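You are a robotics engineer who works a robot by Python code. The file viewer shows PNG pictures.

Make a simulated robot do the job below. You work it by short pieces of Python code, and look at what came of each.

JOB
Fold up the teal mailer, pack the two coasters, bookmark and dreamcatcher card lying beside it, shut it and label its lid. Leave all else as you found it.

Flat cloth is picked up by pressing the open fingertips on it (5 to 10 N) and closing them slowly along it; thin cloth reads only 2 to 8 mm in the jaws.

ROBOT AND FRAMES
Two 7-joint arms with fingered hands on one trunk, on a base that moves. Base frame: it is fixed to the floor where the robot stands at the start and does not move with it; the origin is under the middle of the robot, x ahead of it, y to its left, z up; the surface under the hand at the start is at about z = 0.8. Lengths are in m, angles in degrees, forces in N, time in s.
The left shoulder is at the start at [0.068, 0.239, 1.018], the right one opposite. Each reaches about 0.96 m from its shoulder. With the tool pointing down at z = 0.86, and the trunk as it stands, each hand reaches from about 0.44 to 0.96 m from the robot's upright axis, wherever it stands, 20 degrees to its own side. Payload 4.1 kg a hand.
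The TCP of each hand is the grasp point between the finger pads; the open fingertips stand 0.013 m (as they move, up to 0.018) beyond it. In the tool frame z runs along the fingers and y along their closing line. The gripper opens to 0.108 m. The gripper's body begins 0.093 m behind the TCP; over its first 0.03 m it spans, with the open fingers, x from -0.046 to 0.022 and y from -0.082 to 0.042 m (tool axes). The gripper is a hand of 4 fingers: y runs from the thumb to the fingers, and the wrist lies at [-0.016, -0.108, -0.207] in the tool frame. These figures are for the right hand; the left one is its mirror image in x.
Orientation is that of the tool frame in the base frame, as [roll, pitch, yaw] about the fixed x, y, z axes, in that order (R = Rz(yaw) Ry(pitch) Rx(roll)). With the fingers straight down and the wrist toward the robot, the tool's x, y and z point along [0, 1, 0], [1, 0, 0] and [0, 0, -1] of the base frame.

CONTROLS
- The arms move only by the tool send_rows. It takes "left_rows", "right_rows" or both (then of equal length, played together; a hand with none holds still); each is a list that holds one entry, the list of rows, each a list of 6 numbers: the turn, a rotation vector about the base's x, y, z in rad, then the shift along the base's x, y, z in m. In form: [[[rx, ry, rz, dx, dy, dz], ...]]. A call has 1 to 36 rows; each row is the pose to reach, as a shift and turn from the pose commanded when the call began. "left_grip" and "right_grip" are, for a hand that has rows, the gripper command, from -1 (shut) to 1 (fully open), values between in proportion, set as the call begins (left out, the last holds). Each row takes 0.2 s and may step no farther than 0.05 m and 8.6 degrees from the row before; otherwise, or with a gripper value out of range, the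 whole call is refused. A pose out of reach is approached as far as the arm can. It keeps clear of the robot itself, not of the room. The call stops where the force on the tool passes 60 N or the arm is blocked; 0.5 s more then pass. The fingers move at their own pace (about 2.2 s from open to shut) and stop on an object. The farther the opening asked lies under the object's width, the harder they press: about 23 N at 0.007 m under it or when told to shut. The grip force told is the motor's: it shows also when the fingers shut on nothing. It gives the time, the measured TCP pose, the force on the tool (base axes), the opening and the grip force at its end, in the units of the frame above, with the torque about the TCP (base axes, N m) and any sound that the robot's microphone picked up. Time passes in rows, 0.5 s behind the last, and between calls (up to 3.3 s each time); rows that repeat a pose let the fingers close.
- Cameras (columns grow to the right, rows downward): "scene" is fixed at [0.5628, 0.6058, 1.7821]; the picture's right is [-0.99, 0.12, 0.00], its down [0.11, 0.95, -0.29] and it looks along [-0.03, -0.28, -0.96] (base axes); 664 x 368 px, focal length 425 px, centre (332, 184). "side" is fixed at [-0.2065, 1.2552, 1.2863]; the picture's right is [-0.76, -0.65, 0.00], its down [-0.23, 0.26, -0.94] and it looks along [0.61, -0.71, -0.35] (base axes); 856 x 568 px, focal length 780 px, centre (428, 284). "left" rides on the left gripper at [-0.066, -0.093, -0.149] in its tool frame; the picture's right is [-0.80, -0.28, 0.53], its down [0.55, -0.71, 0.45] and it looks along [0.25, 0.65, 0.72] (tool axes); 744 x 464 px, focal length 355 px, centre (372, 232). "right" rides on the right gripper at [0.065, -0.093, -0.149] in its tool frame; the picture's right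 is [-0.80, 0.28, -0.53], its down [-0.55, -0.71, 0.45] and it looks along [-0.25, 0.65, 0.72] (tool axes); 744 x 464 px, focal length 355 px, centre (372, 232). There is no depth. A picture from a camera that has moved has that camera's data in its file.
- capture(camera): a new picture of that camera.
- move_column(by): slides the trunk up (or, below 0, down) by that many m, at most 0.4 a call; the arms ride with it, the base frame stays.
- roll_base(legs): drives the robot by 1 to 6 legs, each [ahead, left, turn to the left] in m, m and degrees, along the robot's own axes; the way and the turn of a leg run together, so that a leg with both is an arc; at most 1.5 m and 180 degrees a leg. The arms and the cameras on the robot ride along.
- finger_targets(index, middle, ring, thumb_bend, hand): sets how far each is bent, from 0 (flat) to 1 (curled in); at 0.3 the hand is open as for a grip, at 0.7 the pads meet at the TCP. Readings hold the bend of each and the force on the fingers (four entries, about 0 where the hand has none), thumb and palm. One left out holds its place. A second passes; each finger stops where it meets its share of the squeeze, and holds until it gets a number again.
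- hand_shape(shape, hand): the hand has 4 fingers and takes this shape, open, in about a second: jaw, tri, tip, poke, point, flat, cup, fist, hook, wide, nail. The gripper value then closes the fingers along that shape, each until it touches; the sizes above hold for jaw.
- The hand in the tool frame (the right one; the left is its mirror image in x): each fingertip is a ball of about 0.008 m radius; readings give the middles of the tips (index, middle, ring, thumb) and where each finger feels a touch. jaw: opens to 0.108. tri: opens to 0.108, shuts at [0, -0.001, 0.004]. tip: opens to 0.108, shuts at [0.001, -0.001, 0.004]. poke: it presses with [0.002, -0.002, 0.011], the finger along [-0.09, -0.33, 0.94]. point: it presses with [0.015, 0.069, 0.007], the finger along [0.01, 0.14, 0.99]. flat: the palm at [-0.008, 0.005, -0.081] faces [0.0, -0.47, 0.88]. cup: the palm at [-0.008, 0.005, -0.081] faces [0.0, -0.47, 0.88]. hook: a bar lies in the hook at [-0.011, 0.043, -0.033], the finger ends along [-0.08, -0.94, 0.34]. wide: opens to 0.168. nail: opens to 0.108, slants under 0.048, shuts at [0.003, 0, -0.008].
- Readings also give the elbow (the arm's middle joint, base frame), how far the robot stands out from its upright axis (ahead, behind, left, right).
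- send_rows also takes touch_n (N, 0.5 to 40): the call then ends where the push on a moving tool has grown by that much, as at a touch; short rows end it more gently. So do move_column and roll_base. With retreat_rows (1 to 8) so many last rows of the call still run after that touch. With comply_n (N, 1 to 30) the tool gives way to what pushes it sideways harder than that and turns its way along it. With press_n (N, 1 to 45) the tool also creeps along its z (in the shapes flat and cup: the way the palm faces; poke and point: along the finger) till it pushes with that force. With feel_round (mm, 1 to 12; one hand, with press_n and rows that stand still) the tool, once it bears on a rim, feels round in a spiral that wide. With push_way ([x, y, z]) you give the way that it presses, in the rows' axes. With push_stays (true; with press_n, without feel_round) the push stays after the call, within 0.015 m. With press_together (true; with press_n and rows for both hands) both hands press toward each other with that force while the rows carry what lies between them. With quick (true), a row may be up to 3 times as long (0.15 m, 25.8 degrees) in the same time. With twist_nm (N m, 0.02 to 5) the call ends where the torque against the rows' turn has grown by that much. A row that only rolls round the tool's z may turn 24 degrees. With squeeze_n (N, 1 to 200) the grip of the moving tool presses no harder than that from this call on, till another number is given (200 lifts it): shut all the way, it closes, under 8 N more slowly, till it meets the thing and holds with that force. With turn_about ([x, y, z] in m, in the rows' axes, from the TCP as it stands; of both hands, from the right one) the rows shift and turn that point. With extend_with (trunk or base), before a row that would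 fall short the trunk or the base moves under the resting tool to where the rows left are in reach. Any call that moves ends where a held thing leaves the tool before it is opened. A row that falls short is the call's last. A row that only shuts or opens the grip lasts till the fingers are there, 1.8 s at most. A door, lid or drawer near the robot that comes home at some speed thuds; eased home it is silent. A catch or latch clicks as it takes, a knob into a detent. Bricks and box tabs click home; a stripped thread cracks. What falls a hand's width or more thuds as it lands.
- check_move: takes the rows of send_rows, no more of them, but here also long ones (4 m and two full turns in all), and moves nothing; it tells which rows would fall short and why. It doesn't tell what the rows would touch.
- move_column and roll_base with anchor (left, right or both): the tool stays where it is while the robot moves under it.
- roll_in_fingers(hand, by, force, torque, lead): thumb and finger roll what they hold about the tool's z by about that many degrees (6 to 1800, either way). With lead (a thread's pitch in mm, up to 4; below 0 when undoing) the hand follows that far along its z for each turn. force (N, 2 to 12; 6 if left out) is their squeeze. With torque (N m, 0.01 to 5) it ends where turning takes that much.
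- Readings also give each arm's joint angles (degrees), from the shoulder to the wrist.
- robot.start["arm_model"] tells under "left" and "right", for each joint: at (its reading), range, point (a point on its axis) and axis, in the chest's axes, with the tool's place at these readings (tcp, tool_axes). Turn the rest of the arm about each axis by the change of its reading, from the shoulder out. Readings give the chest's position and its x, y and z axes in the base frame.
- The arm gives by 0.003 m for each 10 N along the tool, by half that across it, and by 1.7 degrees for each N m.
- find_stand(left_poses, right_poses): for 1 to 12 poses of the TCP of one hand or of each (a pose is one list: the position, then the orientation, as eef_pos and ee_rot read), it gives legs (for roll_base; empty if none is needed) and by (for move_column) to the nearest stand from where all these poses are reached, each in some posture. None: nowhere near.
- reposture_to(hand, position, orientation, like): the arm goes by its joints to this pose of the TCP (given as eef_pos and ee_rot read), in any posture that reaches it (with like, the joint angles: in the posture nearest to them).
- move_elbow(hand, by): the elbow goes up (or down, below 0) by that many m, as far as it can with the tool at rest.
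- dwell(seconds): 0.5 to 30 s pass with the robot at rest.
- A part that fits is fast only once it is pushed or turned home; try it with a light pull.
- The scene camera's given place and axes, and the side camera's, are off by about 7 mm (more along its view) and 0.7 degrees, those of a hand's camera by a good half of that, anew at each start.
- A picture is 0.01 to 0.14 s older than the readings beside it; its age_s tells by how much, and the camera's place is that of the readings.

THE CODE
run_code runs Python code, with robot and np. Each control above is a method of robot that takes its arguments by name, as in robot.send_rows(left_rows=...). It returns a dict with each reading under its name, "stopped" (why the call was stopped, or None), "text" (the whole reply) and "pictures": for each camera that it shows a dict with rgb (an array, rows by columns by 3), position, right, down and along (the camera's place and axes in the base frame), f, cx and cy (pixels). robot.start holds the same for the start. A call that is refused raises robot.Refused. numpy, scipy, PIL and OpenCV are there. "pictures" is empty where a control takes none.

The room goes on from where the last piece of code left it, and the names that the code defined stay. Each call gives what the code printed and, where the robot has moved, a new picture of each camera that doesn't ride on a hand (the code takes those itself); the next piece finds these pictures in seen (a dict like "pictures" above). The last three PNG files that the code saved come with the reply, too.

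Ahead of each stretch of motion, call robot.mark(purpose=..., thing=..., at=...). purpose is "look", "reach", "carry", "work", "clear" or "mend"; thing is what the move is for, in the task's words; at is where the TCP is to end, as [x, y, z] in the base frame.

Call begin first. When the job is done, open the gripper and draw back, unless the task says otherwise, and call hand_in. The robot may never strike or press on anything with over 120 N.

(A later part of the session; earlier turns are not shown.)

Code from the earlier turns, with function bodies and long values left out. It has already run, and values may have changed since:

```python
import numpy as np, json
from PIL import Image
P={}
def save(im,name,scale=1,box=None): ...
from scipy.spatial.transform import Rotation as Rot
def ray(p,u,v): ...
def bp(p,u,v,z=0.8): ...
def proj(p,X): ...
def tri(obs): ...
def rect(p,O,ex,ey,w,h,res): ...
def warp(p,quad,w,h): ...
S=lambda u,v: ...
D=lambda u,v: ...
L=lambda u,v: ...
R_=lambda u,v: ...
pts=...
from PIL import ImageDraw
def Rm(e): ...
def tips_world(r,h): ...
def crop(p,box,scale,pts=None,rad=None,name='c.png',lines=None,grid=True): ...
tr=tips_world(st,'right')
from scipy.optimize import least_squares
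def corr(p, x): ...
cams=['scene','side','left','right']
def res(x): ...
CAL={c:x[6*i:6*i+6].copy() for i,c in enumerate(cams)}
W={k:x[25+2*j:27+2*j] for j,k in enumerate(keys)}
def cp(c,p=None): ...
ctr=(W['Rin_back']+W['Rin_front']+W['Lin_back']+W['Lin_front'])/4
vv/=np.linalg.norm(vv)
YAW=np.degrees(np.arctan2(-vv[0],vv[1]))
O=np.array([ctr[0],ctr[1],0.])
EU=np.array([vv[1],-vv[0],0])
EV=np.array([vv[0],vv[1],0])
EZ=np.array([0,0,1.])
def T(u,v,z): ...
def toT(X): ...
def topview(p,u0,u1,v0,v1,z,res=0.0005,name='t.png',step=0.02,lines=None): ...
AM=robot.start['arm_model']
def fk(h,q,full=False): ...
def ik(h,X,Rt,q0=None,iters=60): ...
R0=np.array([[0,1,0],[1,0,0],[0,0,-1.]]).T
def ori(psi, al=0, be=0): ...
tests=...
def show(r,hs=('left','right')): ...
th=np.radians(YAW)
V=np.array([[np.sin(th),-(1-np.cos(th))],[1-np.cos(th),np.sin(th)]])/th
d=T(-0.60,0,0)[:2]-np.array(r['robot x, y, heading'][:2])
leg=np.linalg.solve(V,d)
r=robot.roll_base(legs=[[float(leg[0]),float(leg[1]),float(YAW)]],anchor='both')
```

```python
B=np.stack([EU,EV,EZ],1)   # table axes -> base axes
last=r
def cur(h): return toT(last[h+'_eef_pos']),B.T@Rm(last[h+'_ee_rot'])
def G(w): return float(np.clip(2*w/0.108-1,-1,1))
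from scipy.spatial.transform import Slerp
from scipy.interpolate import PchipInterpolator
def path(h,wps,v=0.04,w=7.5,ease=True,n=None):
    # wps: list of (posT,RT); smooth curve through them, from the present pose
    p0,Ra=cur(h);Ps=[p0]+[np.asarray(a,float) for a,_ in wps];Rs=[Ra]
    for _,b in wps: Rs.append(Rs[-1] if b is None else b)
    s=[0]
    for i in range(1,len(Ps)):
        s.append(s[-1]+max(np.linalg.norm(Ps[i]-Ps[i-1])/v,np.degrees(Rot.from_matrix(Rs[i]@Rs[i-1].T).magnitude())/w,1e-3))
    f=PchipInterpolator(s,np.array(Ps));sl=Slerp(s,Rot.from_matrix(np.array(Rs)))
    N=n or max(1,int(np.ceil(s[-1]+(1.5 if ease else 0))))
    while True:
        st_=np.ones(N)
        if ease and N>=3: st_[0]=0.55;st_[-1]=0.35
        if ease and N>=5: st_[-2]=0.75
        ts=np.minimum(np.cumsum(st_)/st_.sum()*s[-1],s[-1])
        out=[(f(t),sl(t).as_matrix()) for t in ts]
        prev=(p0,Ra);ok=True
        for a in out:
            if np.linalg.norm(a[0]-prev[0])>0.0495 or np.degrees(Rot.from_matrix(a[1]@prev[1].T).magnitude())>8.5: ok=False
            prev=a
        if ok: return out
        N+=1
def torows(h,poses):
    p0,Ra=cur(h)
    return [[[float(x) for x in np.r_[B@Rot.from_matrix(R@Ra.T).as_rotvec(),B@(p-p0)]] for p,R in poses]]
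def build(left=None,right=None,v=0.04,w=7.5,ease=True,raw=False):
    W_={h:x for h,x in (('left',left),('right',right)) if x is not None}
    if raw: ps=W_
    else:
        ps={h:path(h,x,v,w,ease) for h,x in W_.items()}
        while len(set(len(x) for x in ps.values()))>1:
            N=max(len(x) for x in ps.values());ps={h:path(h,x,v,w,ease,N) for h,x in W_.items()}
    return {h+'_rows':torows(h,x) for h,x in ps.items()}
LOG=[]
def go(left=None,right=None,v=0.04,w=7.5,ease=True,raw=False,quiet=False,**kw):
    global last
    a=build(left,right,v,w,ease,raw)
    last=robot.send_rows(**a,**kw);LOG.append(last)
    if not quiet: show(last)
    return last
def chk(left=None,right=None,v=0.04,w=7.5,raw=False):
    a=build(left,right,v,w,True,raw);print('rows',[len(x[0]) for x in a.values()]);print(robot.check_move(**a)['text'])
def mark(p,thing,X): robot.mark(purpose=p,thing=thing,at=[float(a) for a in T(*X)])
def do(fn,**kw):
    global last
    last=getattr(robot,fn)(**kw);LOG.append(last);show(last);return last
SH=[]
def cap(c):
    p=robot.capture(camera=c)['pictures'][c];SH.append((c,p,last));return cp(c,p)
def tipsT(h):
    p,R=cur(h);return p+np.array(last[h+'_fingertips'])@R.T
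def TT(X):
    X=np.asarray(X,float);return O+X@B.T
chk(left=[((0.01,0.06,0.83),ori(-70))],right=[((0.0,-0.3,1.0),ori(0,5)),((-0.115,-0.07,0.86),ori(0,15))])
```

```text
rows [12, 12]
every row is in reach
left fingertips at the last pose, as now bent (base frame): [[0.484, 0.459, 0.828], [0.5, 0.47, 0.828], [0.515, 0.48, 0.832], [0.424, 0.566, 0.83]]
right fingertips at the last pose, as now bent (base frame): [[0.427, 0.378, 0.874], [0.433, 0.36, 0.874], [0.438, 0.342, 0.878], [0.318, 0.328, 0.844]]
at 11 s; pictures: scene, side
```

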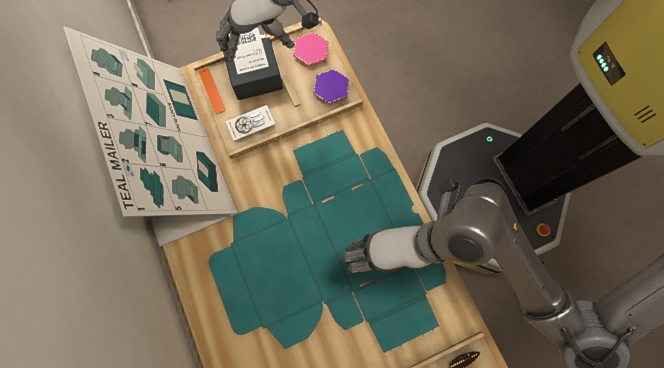

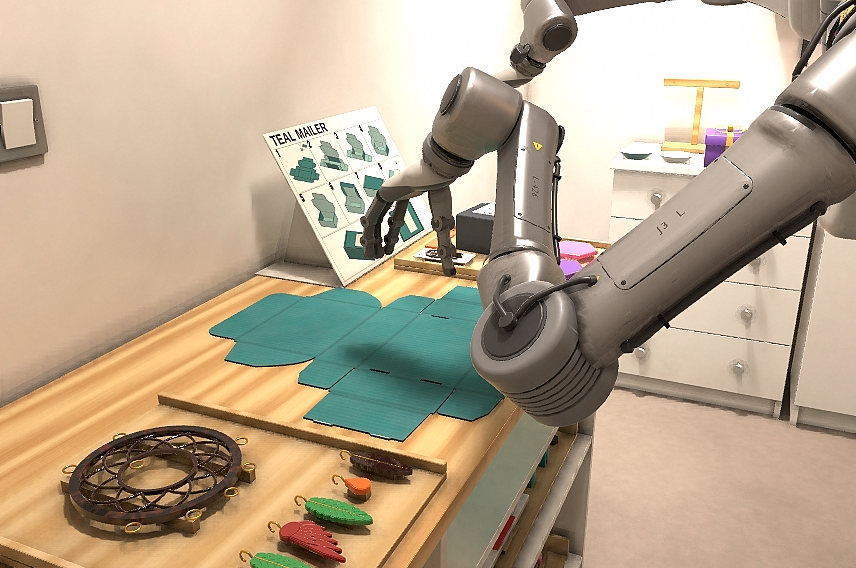

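```python
trayA=cap('right')
mark('reach','teal mailer',(0.01,0.06,0.83))
do('move_elbow',hand='left',by=0.18)
do('hand_shape',shape='nail',hand='right')
print(last['right_fingertips'],last['left_elbow'])
go(left=[((0.01,0.06,0.83),ori(-70))],right=[((0.0,-0.3,1.0),ori(0,5)),((-0.115,-0.07,0.85),ori(0,10))],left_grip=G(0.05),right_grip=G(0.036))
print(last['right_fingertips'],last['right_bend'],last['left_fingertips'],toT(last['left_elbow']),toT(last['right_elbow']))
pl=cap('left');pr=cap('right');ps=cap('side')
crop(pl,(0,0,744,464),2,tipsT('right'),0.008,'a.png');crop(pr,(0,0,744,464),2,tipsT('right'),0.008,'b.png')
```

```text
t 12.0 stopped: None
  left T [1.000e-01 6.520e+01 9.605e+02] rot [-179.9, -0.3, 90.2] F [-1.  -0.1  0.6] w 0.1077 ff [0.1, 0.0, 0.0, 0.0, 0.1, 0.0] q [63.1, 47.9, -75.3, 123.4, 35.1, -75.1, 77.3]
  right T [  59.7 -392.  1037.6] rot [-179.8, -0.1, 89.9] F [ 0.1 -1.2  0.3] w 0.1078 ff [0.1, 0.0, 0.0, 0.0, 0.0, 0.0] q [79.8, 81.0, -82.6, 96.5, -111.9, 57.3, -119.9]
t 12.9 stopped: None
  left T [-2.00e-01  6.65e+01  9.62e+02] rot [-179.9, -0.2, 90.2] F [ 0.3 -0.3 -0.6] w 0.1077 ff [0.1, 0.1, 0.0, 0.1, 0.0, 0.0] q [63.1, 48.0, -75.2, 123.4, 35.2, -75.1, 77.3]
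  right T [  59.6 -391.9 1037.8] rot [-179.8, 0.0, 89.9] F [0.  0.1 0.7] w 0.1036 ff [0.0, 0.1, 0.0, 0.0, 0.0, 0.0] q [79.8, 81.0, -82.6, 96.5, -111.9, 57.3, -119.9]
[[0.0001, 0.0574, 0.004], [-0.01, -0.0031, -0.0445], [-0.0277, -0.0077, -0.0554], [-0.0073, -0.0603, 0.0022]] [0.1447, 0.8164, 1.1681]
t 16.4 stopped: None
  left T [  9.   60.4 829.3] rot [179.8, -0.1, 36.9] F [-0.1 -0.8  0.2] w 0.0504 ff [0.1, 0.0, 0.0, 0.0, 0.0, 0.0] q [68.7, 47.1, -94.0, 103.6, 65.6, -26.9, 10.1]
  right T [-115.6  -67.8  851.2] rot [170.1, 0.1, 106.7] F [-0.5  0.9  0.1] w 0.0342 ff [0.1, 0.0, 0.0, 0.0, 0.0, 0.1] q [63.7, 39.3, -85.5, 126.8, -162.6, 93.7, -76.9]
[[0.0007, 0.025, -0.0066], [-0.0099, -0.0042, -0.0508], [-0.0271, -0.009, -0.0605], [-0.0009, -0.0261, -0.009]] [0.64, 0.93, 0.95, 0.27] [[-0.008, 0.0323, 0.0043], [0.0097, 0.033, 0.0044], [0.0271, 0.0327, 0.0001], [0.004, -0.0333, 0.0024]] [-0.18505777  0.42896942  1.185     ] [-0.18124566 -0.39649873  1.1356    ]
Traceback (most recent call last):
  File "code10", line 10, in <module>
    crop(pl,(0,0,744,464),2,tipsT('right'),0.008,'a.png');crop(pr,(0,0,744,464),2,tipsT('right'),0.008,'b.png')
    ~~~~^^^^^^^^^^^^^^^^^^^^^^^^^^^^^^^^^^^^^^^^^^^^^^^^^
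  File "code4", line 15, in crop
    d.ellipse([uv[0]-r,uv[1]-r,uv[0]+r,uv[1]+r],outline=(255,0,0))
    ~~~~~~~~~^^^^^^^^^^^^^^^^^^^^^^^^^^^^^^^^^^^^^^^^^^^^^^^^^^^^^
ValueError: x1 must be greater than or equal to x0
at 16 s; pictures: scene, side
```

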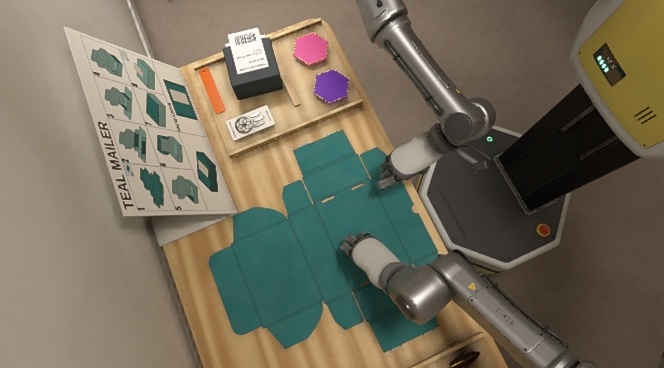

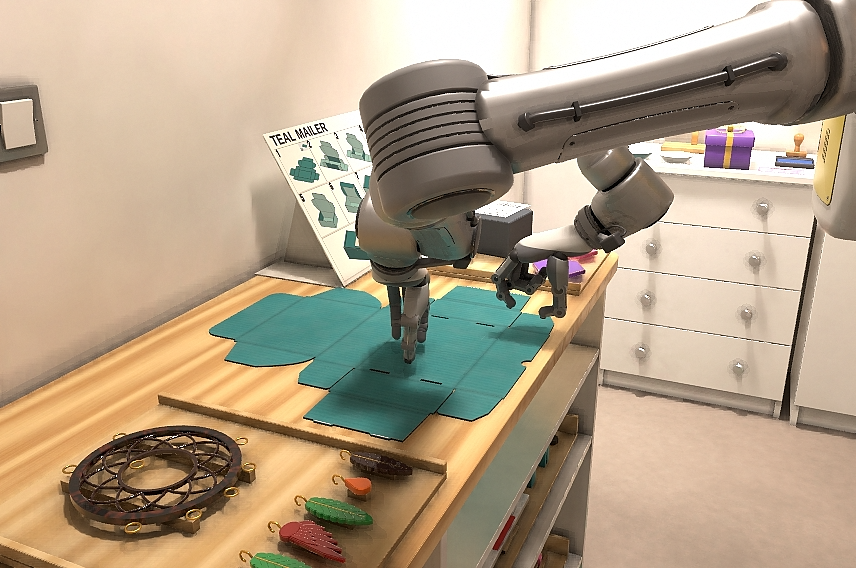

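```python
crop(pl,(0,0,744,464),2,TT(tipsT('right')),0.008,'a.png');crop(pr,(0,0,744,464),2,TT(tipsT('right')),0.008,'b.png')
crop(ps,(480,200,630,340),9,TT(tipsT('right')),0.008,'c.png')
```

```text
at 16 s; pictures: a.png, b.png, c.png
```

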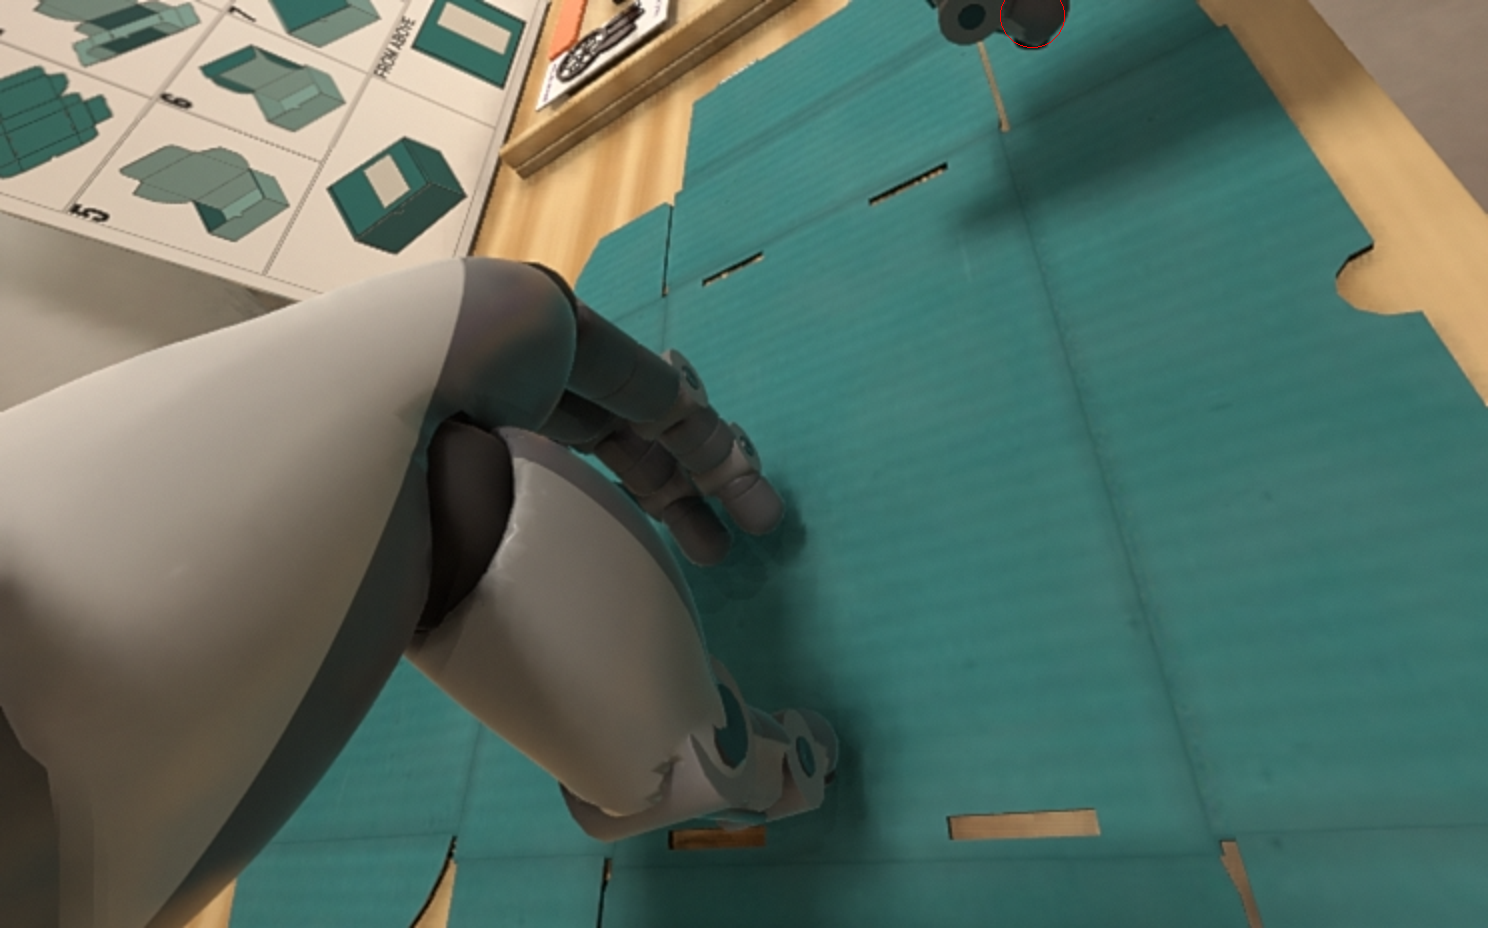

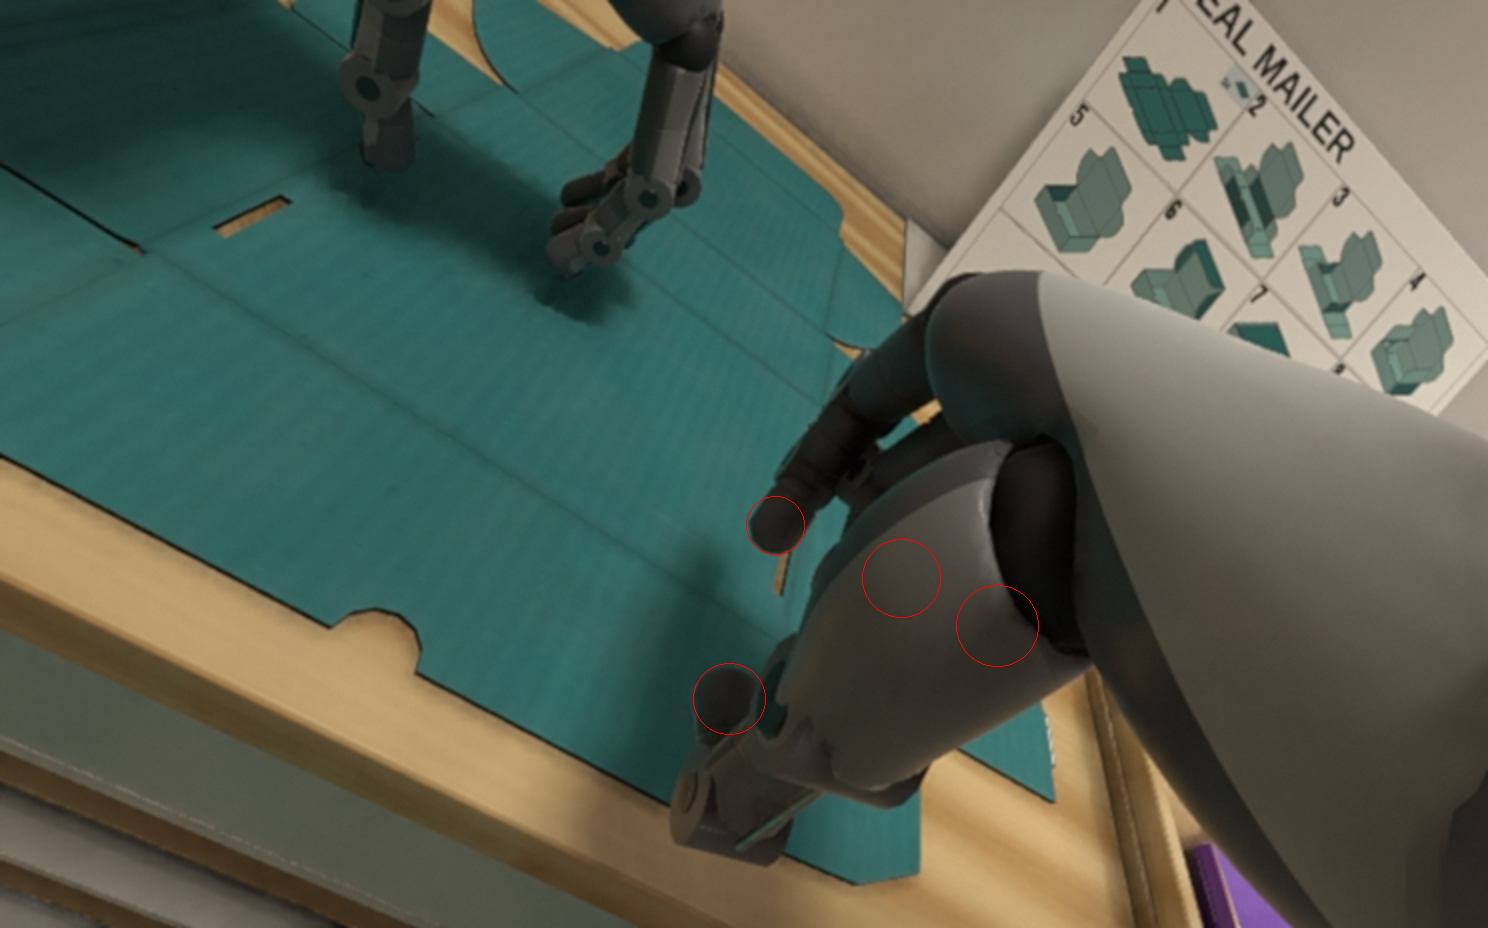

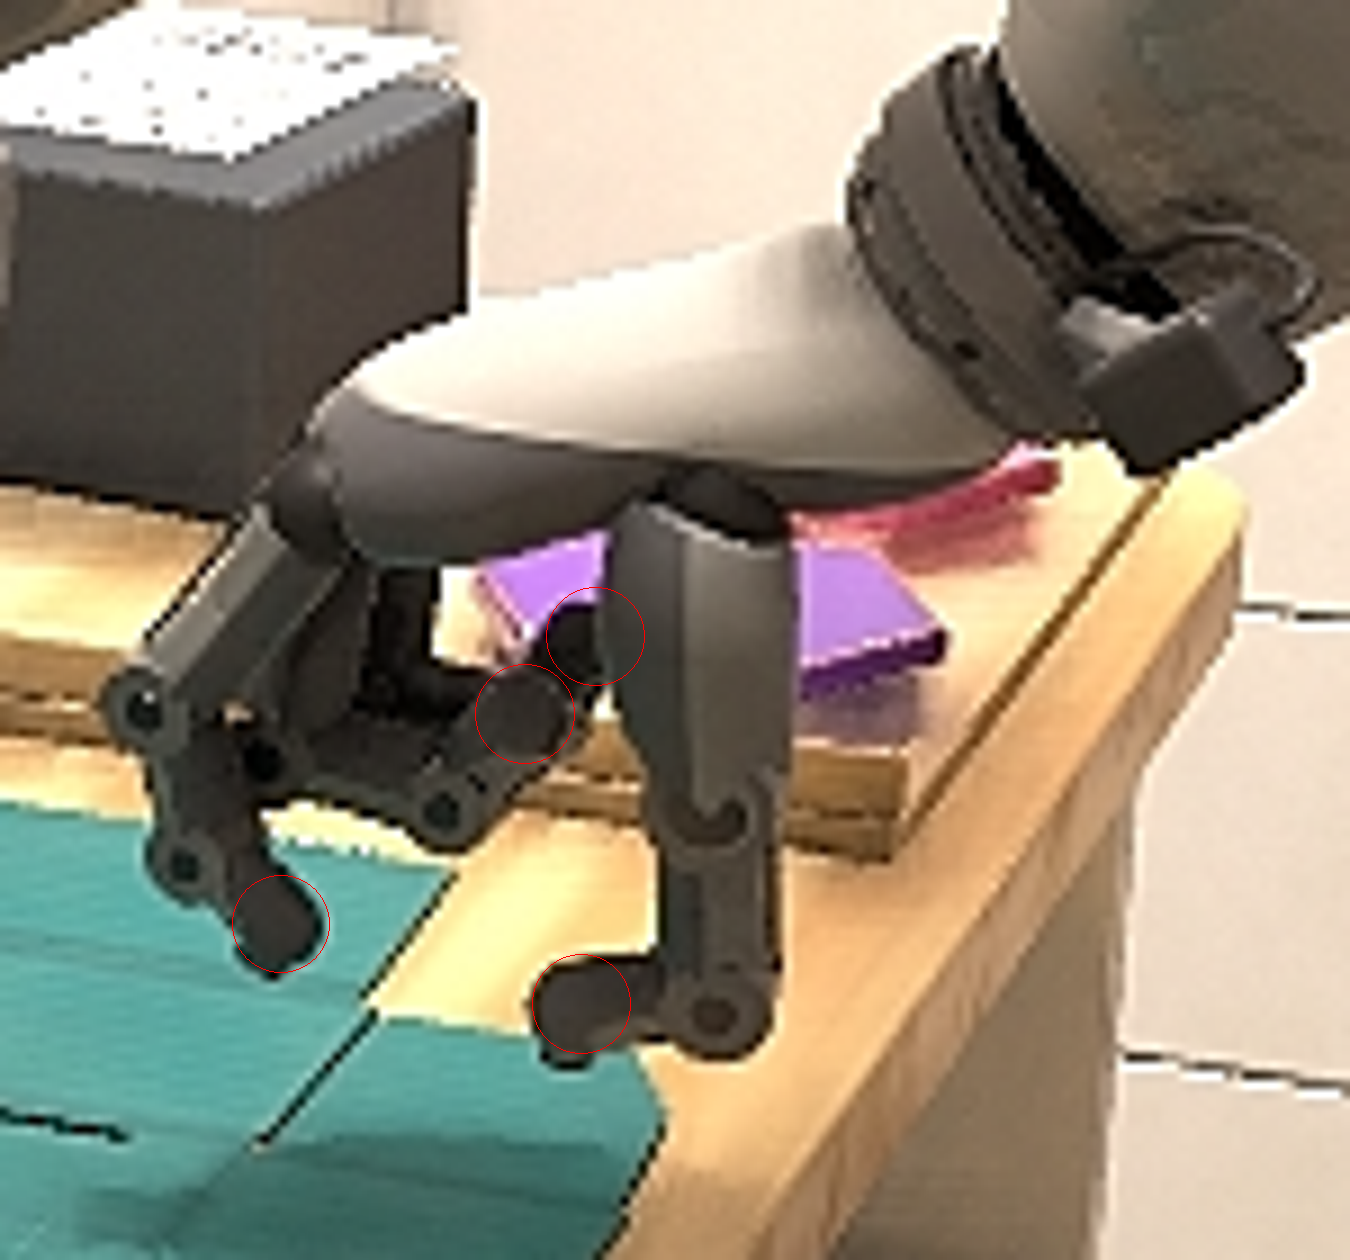

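```python
crop(ps,(490,275,575,325),16,None,None,'a.png')
crop(pr,(165,20,365,160),7,TT(tipsT('left')),0.008,'b.png')
crop(pl,(450,0,560,50),10,None,None,'c.png')
print(tipsT('right'),tipsT('left'))
```

```text
[[-0.09212435 -0.06715172  0.86199871]
 [-0.12851726 -0.07758575  0.90053866]
 [-0.13496011 -0.09475307  0.90929896]
 [-0.14288025 -0.06862519  0.8555802 ]] [[0.01256651 0.02726851 0.82509882]
 [0.02943454 0.03267732 0.82503215]
 [0.04566552 0.03893452 0.82936144]
 [0.00135033 0.09301275 0.82679076]]
at 16 s; pictures: a.png, b.png, c.png
```

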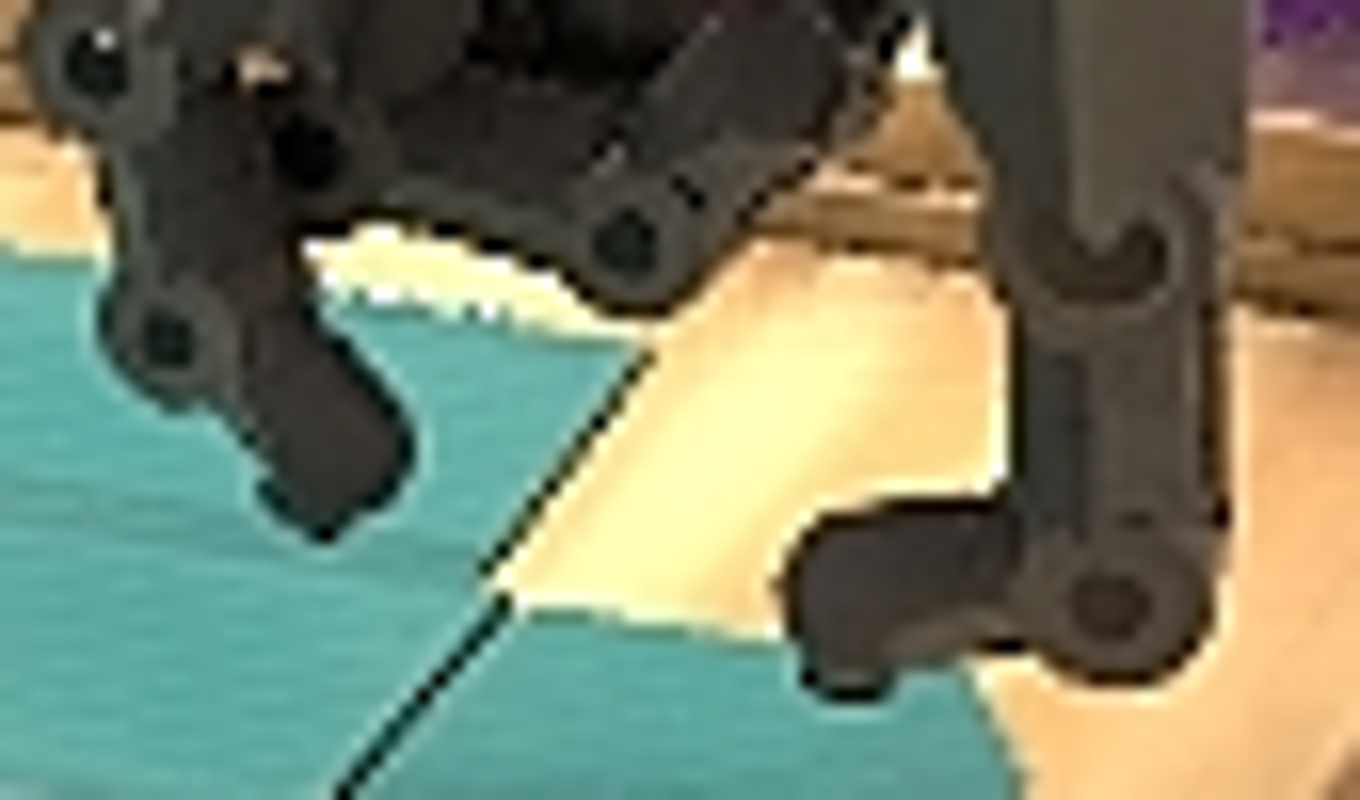

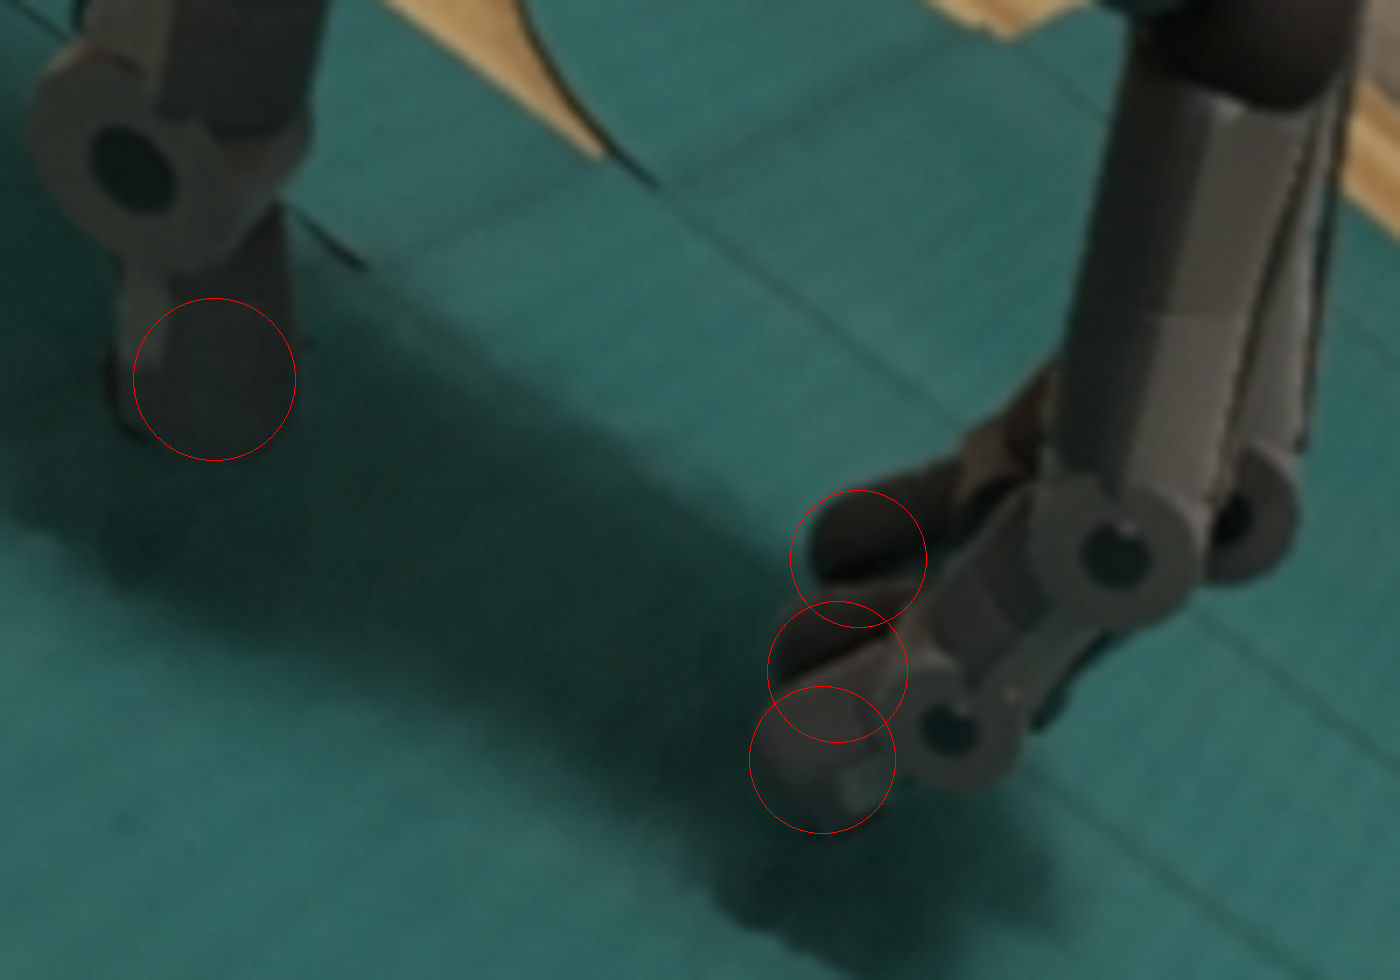

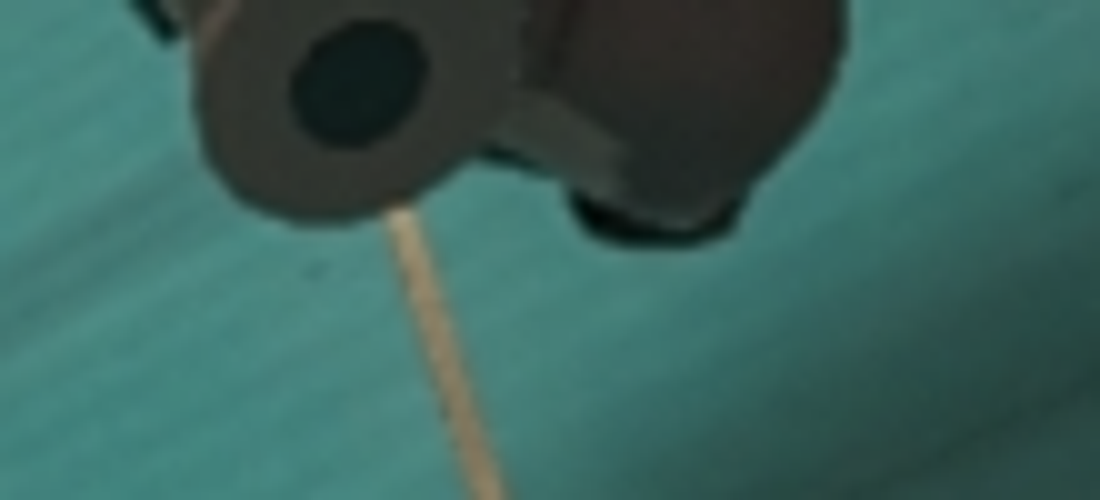

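```python
raw={ 'l0':('left',P['left']),'r0':('right',P['right']),'l1':('left',SH[1][1]),'r1':('right',SH[2][1]),'S':('scene',P['scene']),'D':('side',P['side'])}
MOD={'LF':(-38.5,106.5),'RF':(-38.5,-106.5),'RB':(38.5,-106.5),'LB':(38.5,106.5),'nR':(-142.5,-10.5),'nL':(-142.5,10.5),'sFR':(-75.5,-111),'sFL':(-75.5,111),'sBR':(75.5,-111),'sBL':(75.5,111),
'Rb':(67.5,-256.5),'Rf':(-67.5,-256.5),'Lb':(67.5,256.5),'Lf':(-67.5,256.5),'eFR':(-124,-180),'eBR':(124,-180),'lBL':(144,102.5),'lBR':(144,-102.5),'stand':None,'card':None}
OB=[('l1','LF',1023/2,824.5/2),('l1','RF',909/2,184/2),('l1','RB',733/2,269/2),('l1','nR',1373/2,245/2),('l1','nL',1421/2,312/2),('l1','sFR',1005/2,130/2),('l1','sFL',1229/2,841/2),('l1','sBR',665/2,294/2),('l1','sBL',609/2,858/2),('l1','Rb',694/2,102/2),
('r1','LF',254/2,215.5/2),('r1','sFL',142/2,251/2),('r1','nL',329/2,625/2),('r1','nR',416/2,672/2),('r1','Rf',1054/2,800/2),('r1','eFR',919/2,873/2),('r1','lBL',517/2,92/2),('r1','sBL',433/2,116/2),('r1','lBR',828/2,334/2),
('l0','RF',1366/2,474/2),('l0','RB',1167/2,382/2),('l0','LB',832/2,727/2),('l0','sBR',1102/2,341/2),('l0','sBL',782/2,676/2),('l0','Rb',1339/2,115/2),('l0','lBR',985/2,302/2),('l0','lBL',726/2,577/2),('l0','eBR',1115/2,207/2),
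('r0','Rb',167/2,686/2)]
for k,m in [('Rin_back','Rb'),('Rin_front','Rf'),('Lin_back','Lb'),('Lin_front','Lf'),('base_BR','sBR'),('base_FR','sFR'),('base_BL','sBL'),('lid_BR','lBR'),('lid_BL','lBL')]:
    for p,u,v in pts[k][:2]: OB.append(('S' if p is P['scene'] else 'D',m,u,v))
KN=[('D',TT([-0.14288,-0.06863,0.85558]),480+585/9,200+1003/9,0.8),('D',TT([-0.09212,-0.06715,0.862]),480+277/9,200+918/9,0.8),
('r1',TT([0.01257,0.02727,0.8251]),165+820/7,20+755/7,1.5),('r1',TT([0.00135,0.09301,0.82679]),165+212/7,20+378/7,1.5),('r1',TT([-0.09212,-0.06715,0.862]),777/2,523/2,1.5),('r1',TT([-0.14288,-0.06863,0.85558]),729/2,700/2,2),
('l1',TT([-0.09212,-0.06715,0.862]),1034/2,10/2,2),('S',tr[0],180+355/7,405/7,1.0),('S',tr[3],180+775/7,310/7,1.0)]
mk=[k for k in MOD if MOD[k]]
def res2(x,verbose=False):
    cal={c:x[6*i:6*i+6] for i,c in enumerate(cams)};r=[]
    for i,c in enumerate(cams):
        s=1 if i<2 else 0.6
        r+=list(x[6*i:6*i+3]/(np.radians(0.5)*s))+list(x[6*i+3:6*i+6]/(np.array([.005,.005,.008])*s))
    z,du,dv,da,sc=x[24:29];r+=[(z-0.8015)/0.003,sc/0.01]
    dm=x[29:].reshape(-1,2);r+=list(dm.ravel()/0.0006)
    C={k:corr(p,cal[c]) for k,(c,p) in raw.items()}
    for k,m,u,v in OB:
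        a=np.array(MOD[m])/1000*(1+sc)+dm[mk.index(m)]
        X=T(a[0]-da*a[1]+du,a[1]+da*a[0]+dv,z);e=proj(C[k],X)-[u,v];r+=list(e/0.7)
        if verbose and np.abs(e).max()>1: print(k,m,e.round(1))
    for k,X,u,v,s in KN:
        e=proj(C[k],X)-[u,v];r+=list(e/s)
        if verbose: print(k,'tip',e.round(1))
    return np.array(r)
x0=np.r_[np.concatenate([CAL[c] for c in cams]),0.8015,0,0,0,0,np.zeros(2*len(mk))]
sol=least_squares(res2,x0,loss='soft_l1');x=sol.x;res2(x,True)
print(sol.cost,x[24:29].round(5));print(np.sqrt(np.diag(np.linalg.inv(sol.jac.T@sol.jac)))[24:29].round(5))
for i,c in enumerate(cams): print(c,np.degrees(x[6*i:6*i+3]).round(2),(x[6*i+3:6*i+6]*1000).round(1))
print({m:(x[29:].reshape(-1,2)[i]*1000).round(1) for i,m in enumerate(mk)})
```

```text
r1 lBR [-1.2  0. ]
D Rb [ 1.1 -0.7]
S sFR [1.1 0.6]
D tip [-0.7 -0.2]
D tip [0.  0.4]
r1 tip [ 0.6 -1.3]
r1 tip [ 0.  -2.5]
r1 tip [-0.6  0.9]
r1 tip [-0.3 -0.1]
l1 tip [-0.1  1.7]
S tip [ 0.1 -0.2]
S tip [-0.5  0.2]
26.55848103706674 [ 8.018e-01 -1.110e-03  1.100e-04 -3.300e-03  1.180e-03]
[0.00069 0.00045 0.00046 0.00207 0.00188]
scene [-0.31  0.61  0.37] [ 0.9  0.8 -5.4]
side [0.44 0.2  0.12] [-0.9  5.3 -1.7]
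left [0.65 0.2  0.01] [-3.1  1.9  5.3]
right [-0.4  -0.14 -0.29] [-0.3 -1.5  4.4]
{'LF': array([-0.5,  0.3]), 'RF': array([-0.9, -0.4]), 'RB': array([ 0.1, -0. ]), 'LB': array([ 0.3, -0. ]), 'nR': array([ 0.2, -0.4]), 'nL': array([0.1, 0.9]), 'sFR': array([ 0. , -0.2]), 'sFL': array([-0.1,  0.3]), 'sBR': array([-0.1, -0.1]), 'sBL': array([ 0.2, -0.2]), 'Rb': array([0.3, 0.1]), 'Rf': array([0.6, 0.4]), 'Lb': array([-0.2, -0.2]), 'Lf': array([0.2, 0. ]), 'eFR': array([-0.3,  0.1]), 'eBR': array([0.1, 0.2]), 'lBL': array([-0.1,  0.2]), 'lBR': array([-0.1, -1. ])}
at 16 s; pictures: none, as the robot has not moved
```

```python
for i,c in enumerate(cams): CAL[c]=x[6*i:6*i+6].copy()
BP=dict(u=-0.0011,v=0.0001,a=-0.19)
def tip_pose(h,i,X,R): return (np.asarray(X,float)-R@np.array(last[h+'_fingertips'][i]),R)
mark('reach','teal mailer front wall',(-0.128,-0.068,0.808))
go(left=[((0.01,0.06,0.8155),ori(-70))],right=[tip_pose('right',3,(-0.155,-0.068,0.815),ori(0,8))],v=0.02)
mark('work','teal mailer base, held down',(0.01,0.06,0.813))
p,R=cur('left');go(left=[(p,R)]*5,raw=True,press_n=10,push_stays=True)
mark('reach','teal mailer front wall',(-0.128,-0.068,0.803))
p,R=cur('right');go(right=[(p-[0,0,0.001*k],R) for k in range(1,9)],raw=True,touch_n=2)
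print(tipsT('right').round(4),tipsT('left').round(4));print(last['text'])
ps=cap('side');crop(ps,(480,270,600,360),11,TT(tipsT('right')),0.008,'a.png')
pl=cap('left');crop(pl,(444,0,744,200),5,TT(tipsT('right')),0.008,'b.png')
```

```text
t 17.8 stopped: None
  left T [  9.7  58.8 816.2] rot [-179.7, 0.4, 37.0] F [0.2 0.7 0.1] w 0.0504 ff [0.0, 0.0, 0.1, 0.1, 0.0, 0.0] q [68.1, 45.9, -94.7, 101.7, 66.5, -26.2, 8.9]
  right T [-127.7  -68.5  810.6] rot [172.0, -0.3, 106.7] F [-0.1  0.7  0.2] w 0.0342 ff [0.0, 0.0, 0.0, 0.1, 0.0, 0.1] q [64.5, 36.9, -92.9, 123.4, -164.2, 90.2, -71.0]
t 19.3 stopped: None
  left T [  9.8  58.2 815.9] rot [-179.9, 0.2, 36.8] F [ 0.2  0.7 10.2] w 0.0485 ff [3.7, 1.6, 0.1, 0.1, 6.0, 0.0] q [67.8, 45.8, -94.5, 101.4, 66.3, -26.0, 8.8]
  right T [-128.3  -68.5  810.9] rot [172.0, -0.3, 106.7] F [0.4 0.8 0.2] w 0.0342 ff [0.0, 0.0, 0.1, 0.0, 0.1, 0.0] q [64.5, 36.9, -92.8, 123.3, -164.2, 90.1, -71.0]
  >> left_touch: [[-0.0128, 0.0337, 0.0128], [0.0137, 0.0312, 0.0133], -, [-0.0011, -0.0364, 0.0132]]
t 21.4 stopped: stopped in row 8 (right hand): the force on the tool changed by as much as was asked; the commanded pose now lies on the row's line, as far along as the tool got
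  left T [ 10.8  58.  816.7] rot [-179.8, 0.2, 36.8] F [-0.1  1.2  8.2] w 0.0504 ff [0.6, 3.7, 0.0, 0.0, 5.1, 0.1] q [67.8, 45.6, -94.6, 101.3, 66.2, -26.1, 8.8]
  right T [-129.1  -67.4  804.3] rot [172.0, -0.4, 106.7] F [ 1.4 -0.1  1.2] w 0.0342 ff [0.0, 0.1, 0.0, 0.0, 0.9, 0.0] q [66.0, 35.9, -95.6, 122.3, -164.1, 89.3, -68.4]
  >> left_touch: [[-0.0129, 0.0342, 0.0124], [0.0134, 0.0314, 0.0131], -, [-0.0009, -0.0374, 0.0126]]
  >> right_touch: [-, -, -, [0.0036, -0.0221, 0.0013]]
[[-0.1052 -0.0668  0.8143]
 [-0.1403 -0.0776  0.854 ]
 [-0.1465 -0.0948  0.8628]
 [-0.1562 -0.0683  0.8096]] [[0.0146 0.0243 0.8124]
 [0.0314 0.0302 0.8126]
 [0.0474 0.0365 0.8164]
 [0.0032 0.0907 0.8144]]
time: 21.4
left_eef_pos: [0.4577, 0.5103, 0.8167]
left_ee_rot: [-179.8, 0.2, 36.8]
left_contact_force: [-0.4, 1.1, 8.2]
left_still pressing with: 10
left_wrist_torque: [0.11, 0.01, -0.13]
left_gripper_width: 0.0504
left_gripper_force: 0.0
left_shape: jaw
left_bend: [0.51, 0.52, 0.51, 0.53]
left_finger forces: [0.6, 3.7, 0.0, 0.0, 5.1, 0.1]
left_fingertips: [[-0.0079, 0.033, 0.0042], [0.0099, 0.0332, 0.0039], [0.0271, 0.0327, 0.0001], [0.004, -0.0333, 0.0024]]
left_touch: [[-0.0129, 0.0342, 0.0124], [0.0134, 0.0314, 0.0131], -, [-0.0009, -0.0374, 0.0126]]
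left_joint angles: [67.8, 45.6, -94.6, 101.3, 66.2, -26.1, 8.8]
left_elbow: [0.1637, 0.8024, 1.18]
right_eef_pos: [0.3602, 0.3497, 0.8043]
right_ee_rot: [172.0, -0.4, 106.7]
right_contact_force: [1.4, 0.3, 1.2]
right_wrist_torque: [0.02, -0.01, -0.04]
right_gripper_width: 0.0342
right_gripper_force: 0.1
right_shape: nail
right_bend: [0.64, 0.93, 0.95, 0.28]
right_finger forces: [0.0, 0.1, 0.0, 0.0, 0.9, 0.0]
right_fingertips: [[0.0007, 0.025, -0.0066], [-0.0099, -0.0042, -0.0508], [-0.0271, -0.009, -0.0605], [-0.0009, -0.0261, -0.009]]
right_touch: [-, -, -, [0.0036, -0.0221, 0.0013]]
right_joint angles: [66.0, 35.9, -95.6, 122.3, -164.1, 89.3, -68.4]
right_elbow: [0.4061, 0.0473, 1.1415]
right joints allow a turn about the tool's z of: [320.0, -10.0]
trunk travel left (down, up): [-0.755, 0.185]
robot x, y, heading: [-0.1109, 0.2758, 16.5]
stands out: [0.669, 0.289, 0.502, 0.443]
chest position: [-0.1065, 0.2775, 1.2481]
chest axes: [[0.9574, 0.2887, -0.0033], [-0.2888, 0.9574, -0.0002], [0.0031, 0.0011, 1.0]]
stopped in row 8 (right hand): the force on the tool changed by as much as was asked; the commanded pose now lies on the row's line, as far along as the tool got
at 21 s; pictures: scene, side, a.png, b.png
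```

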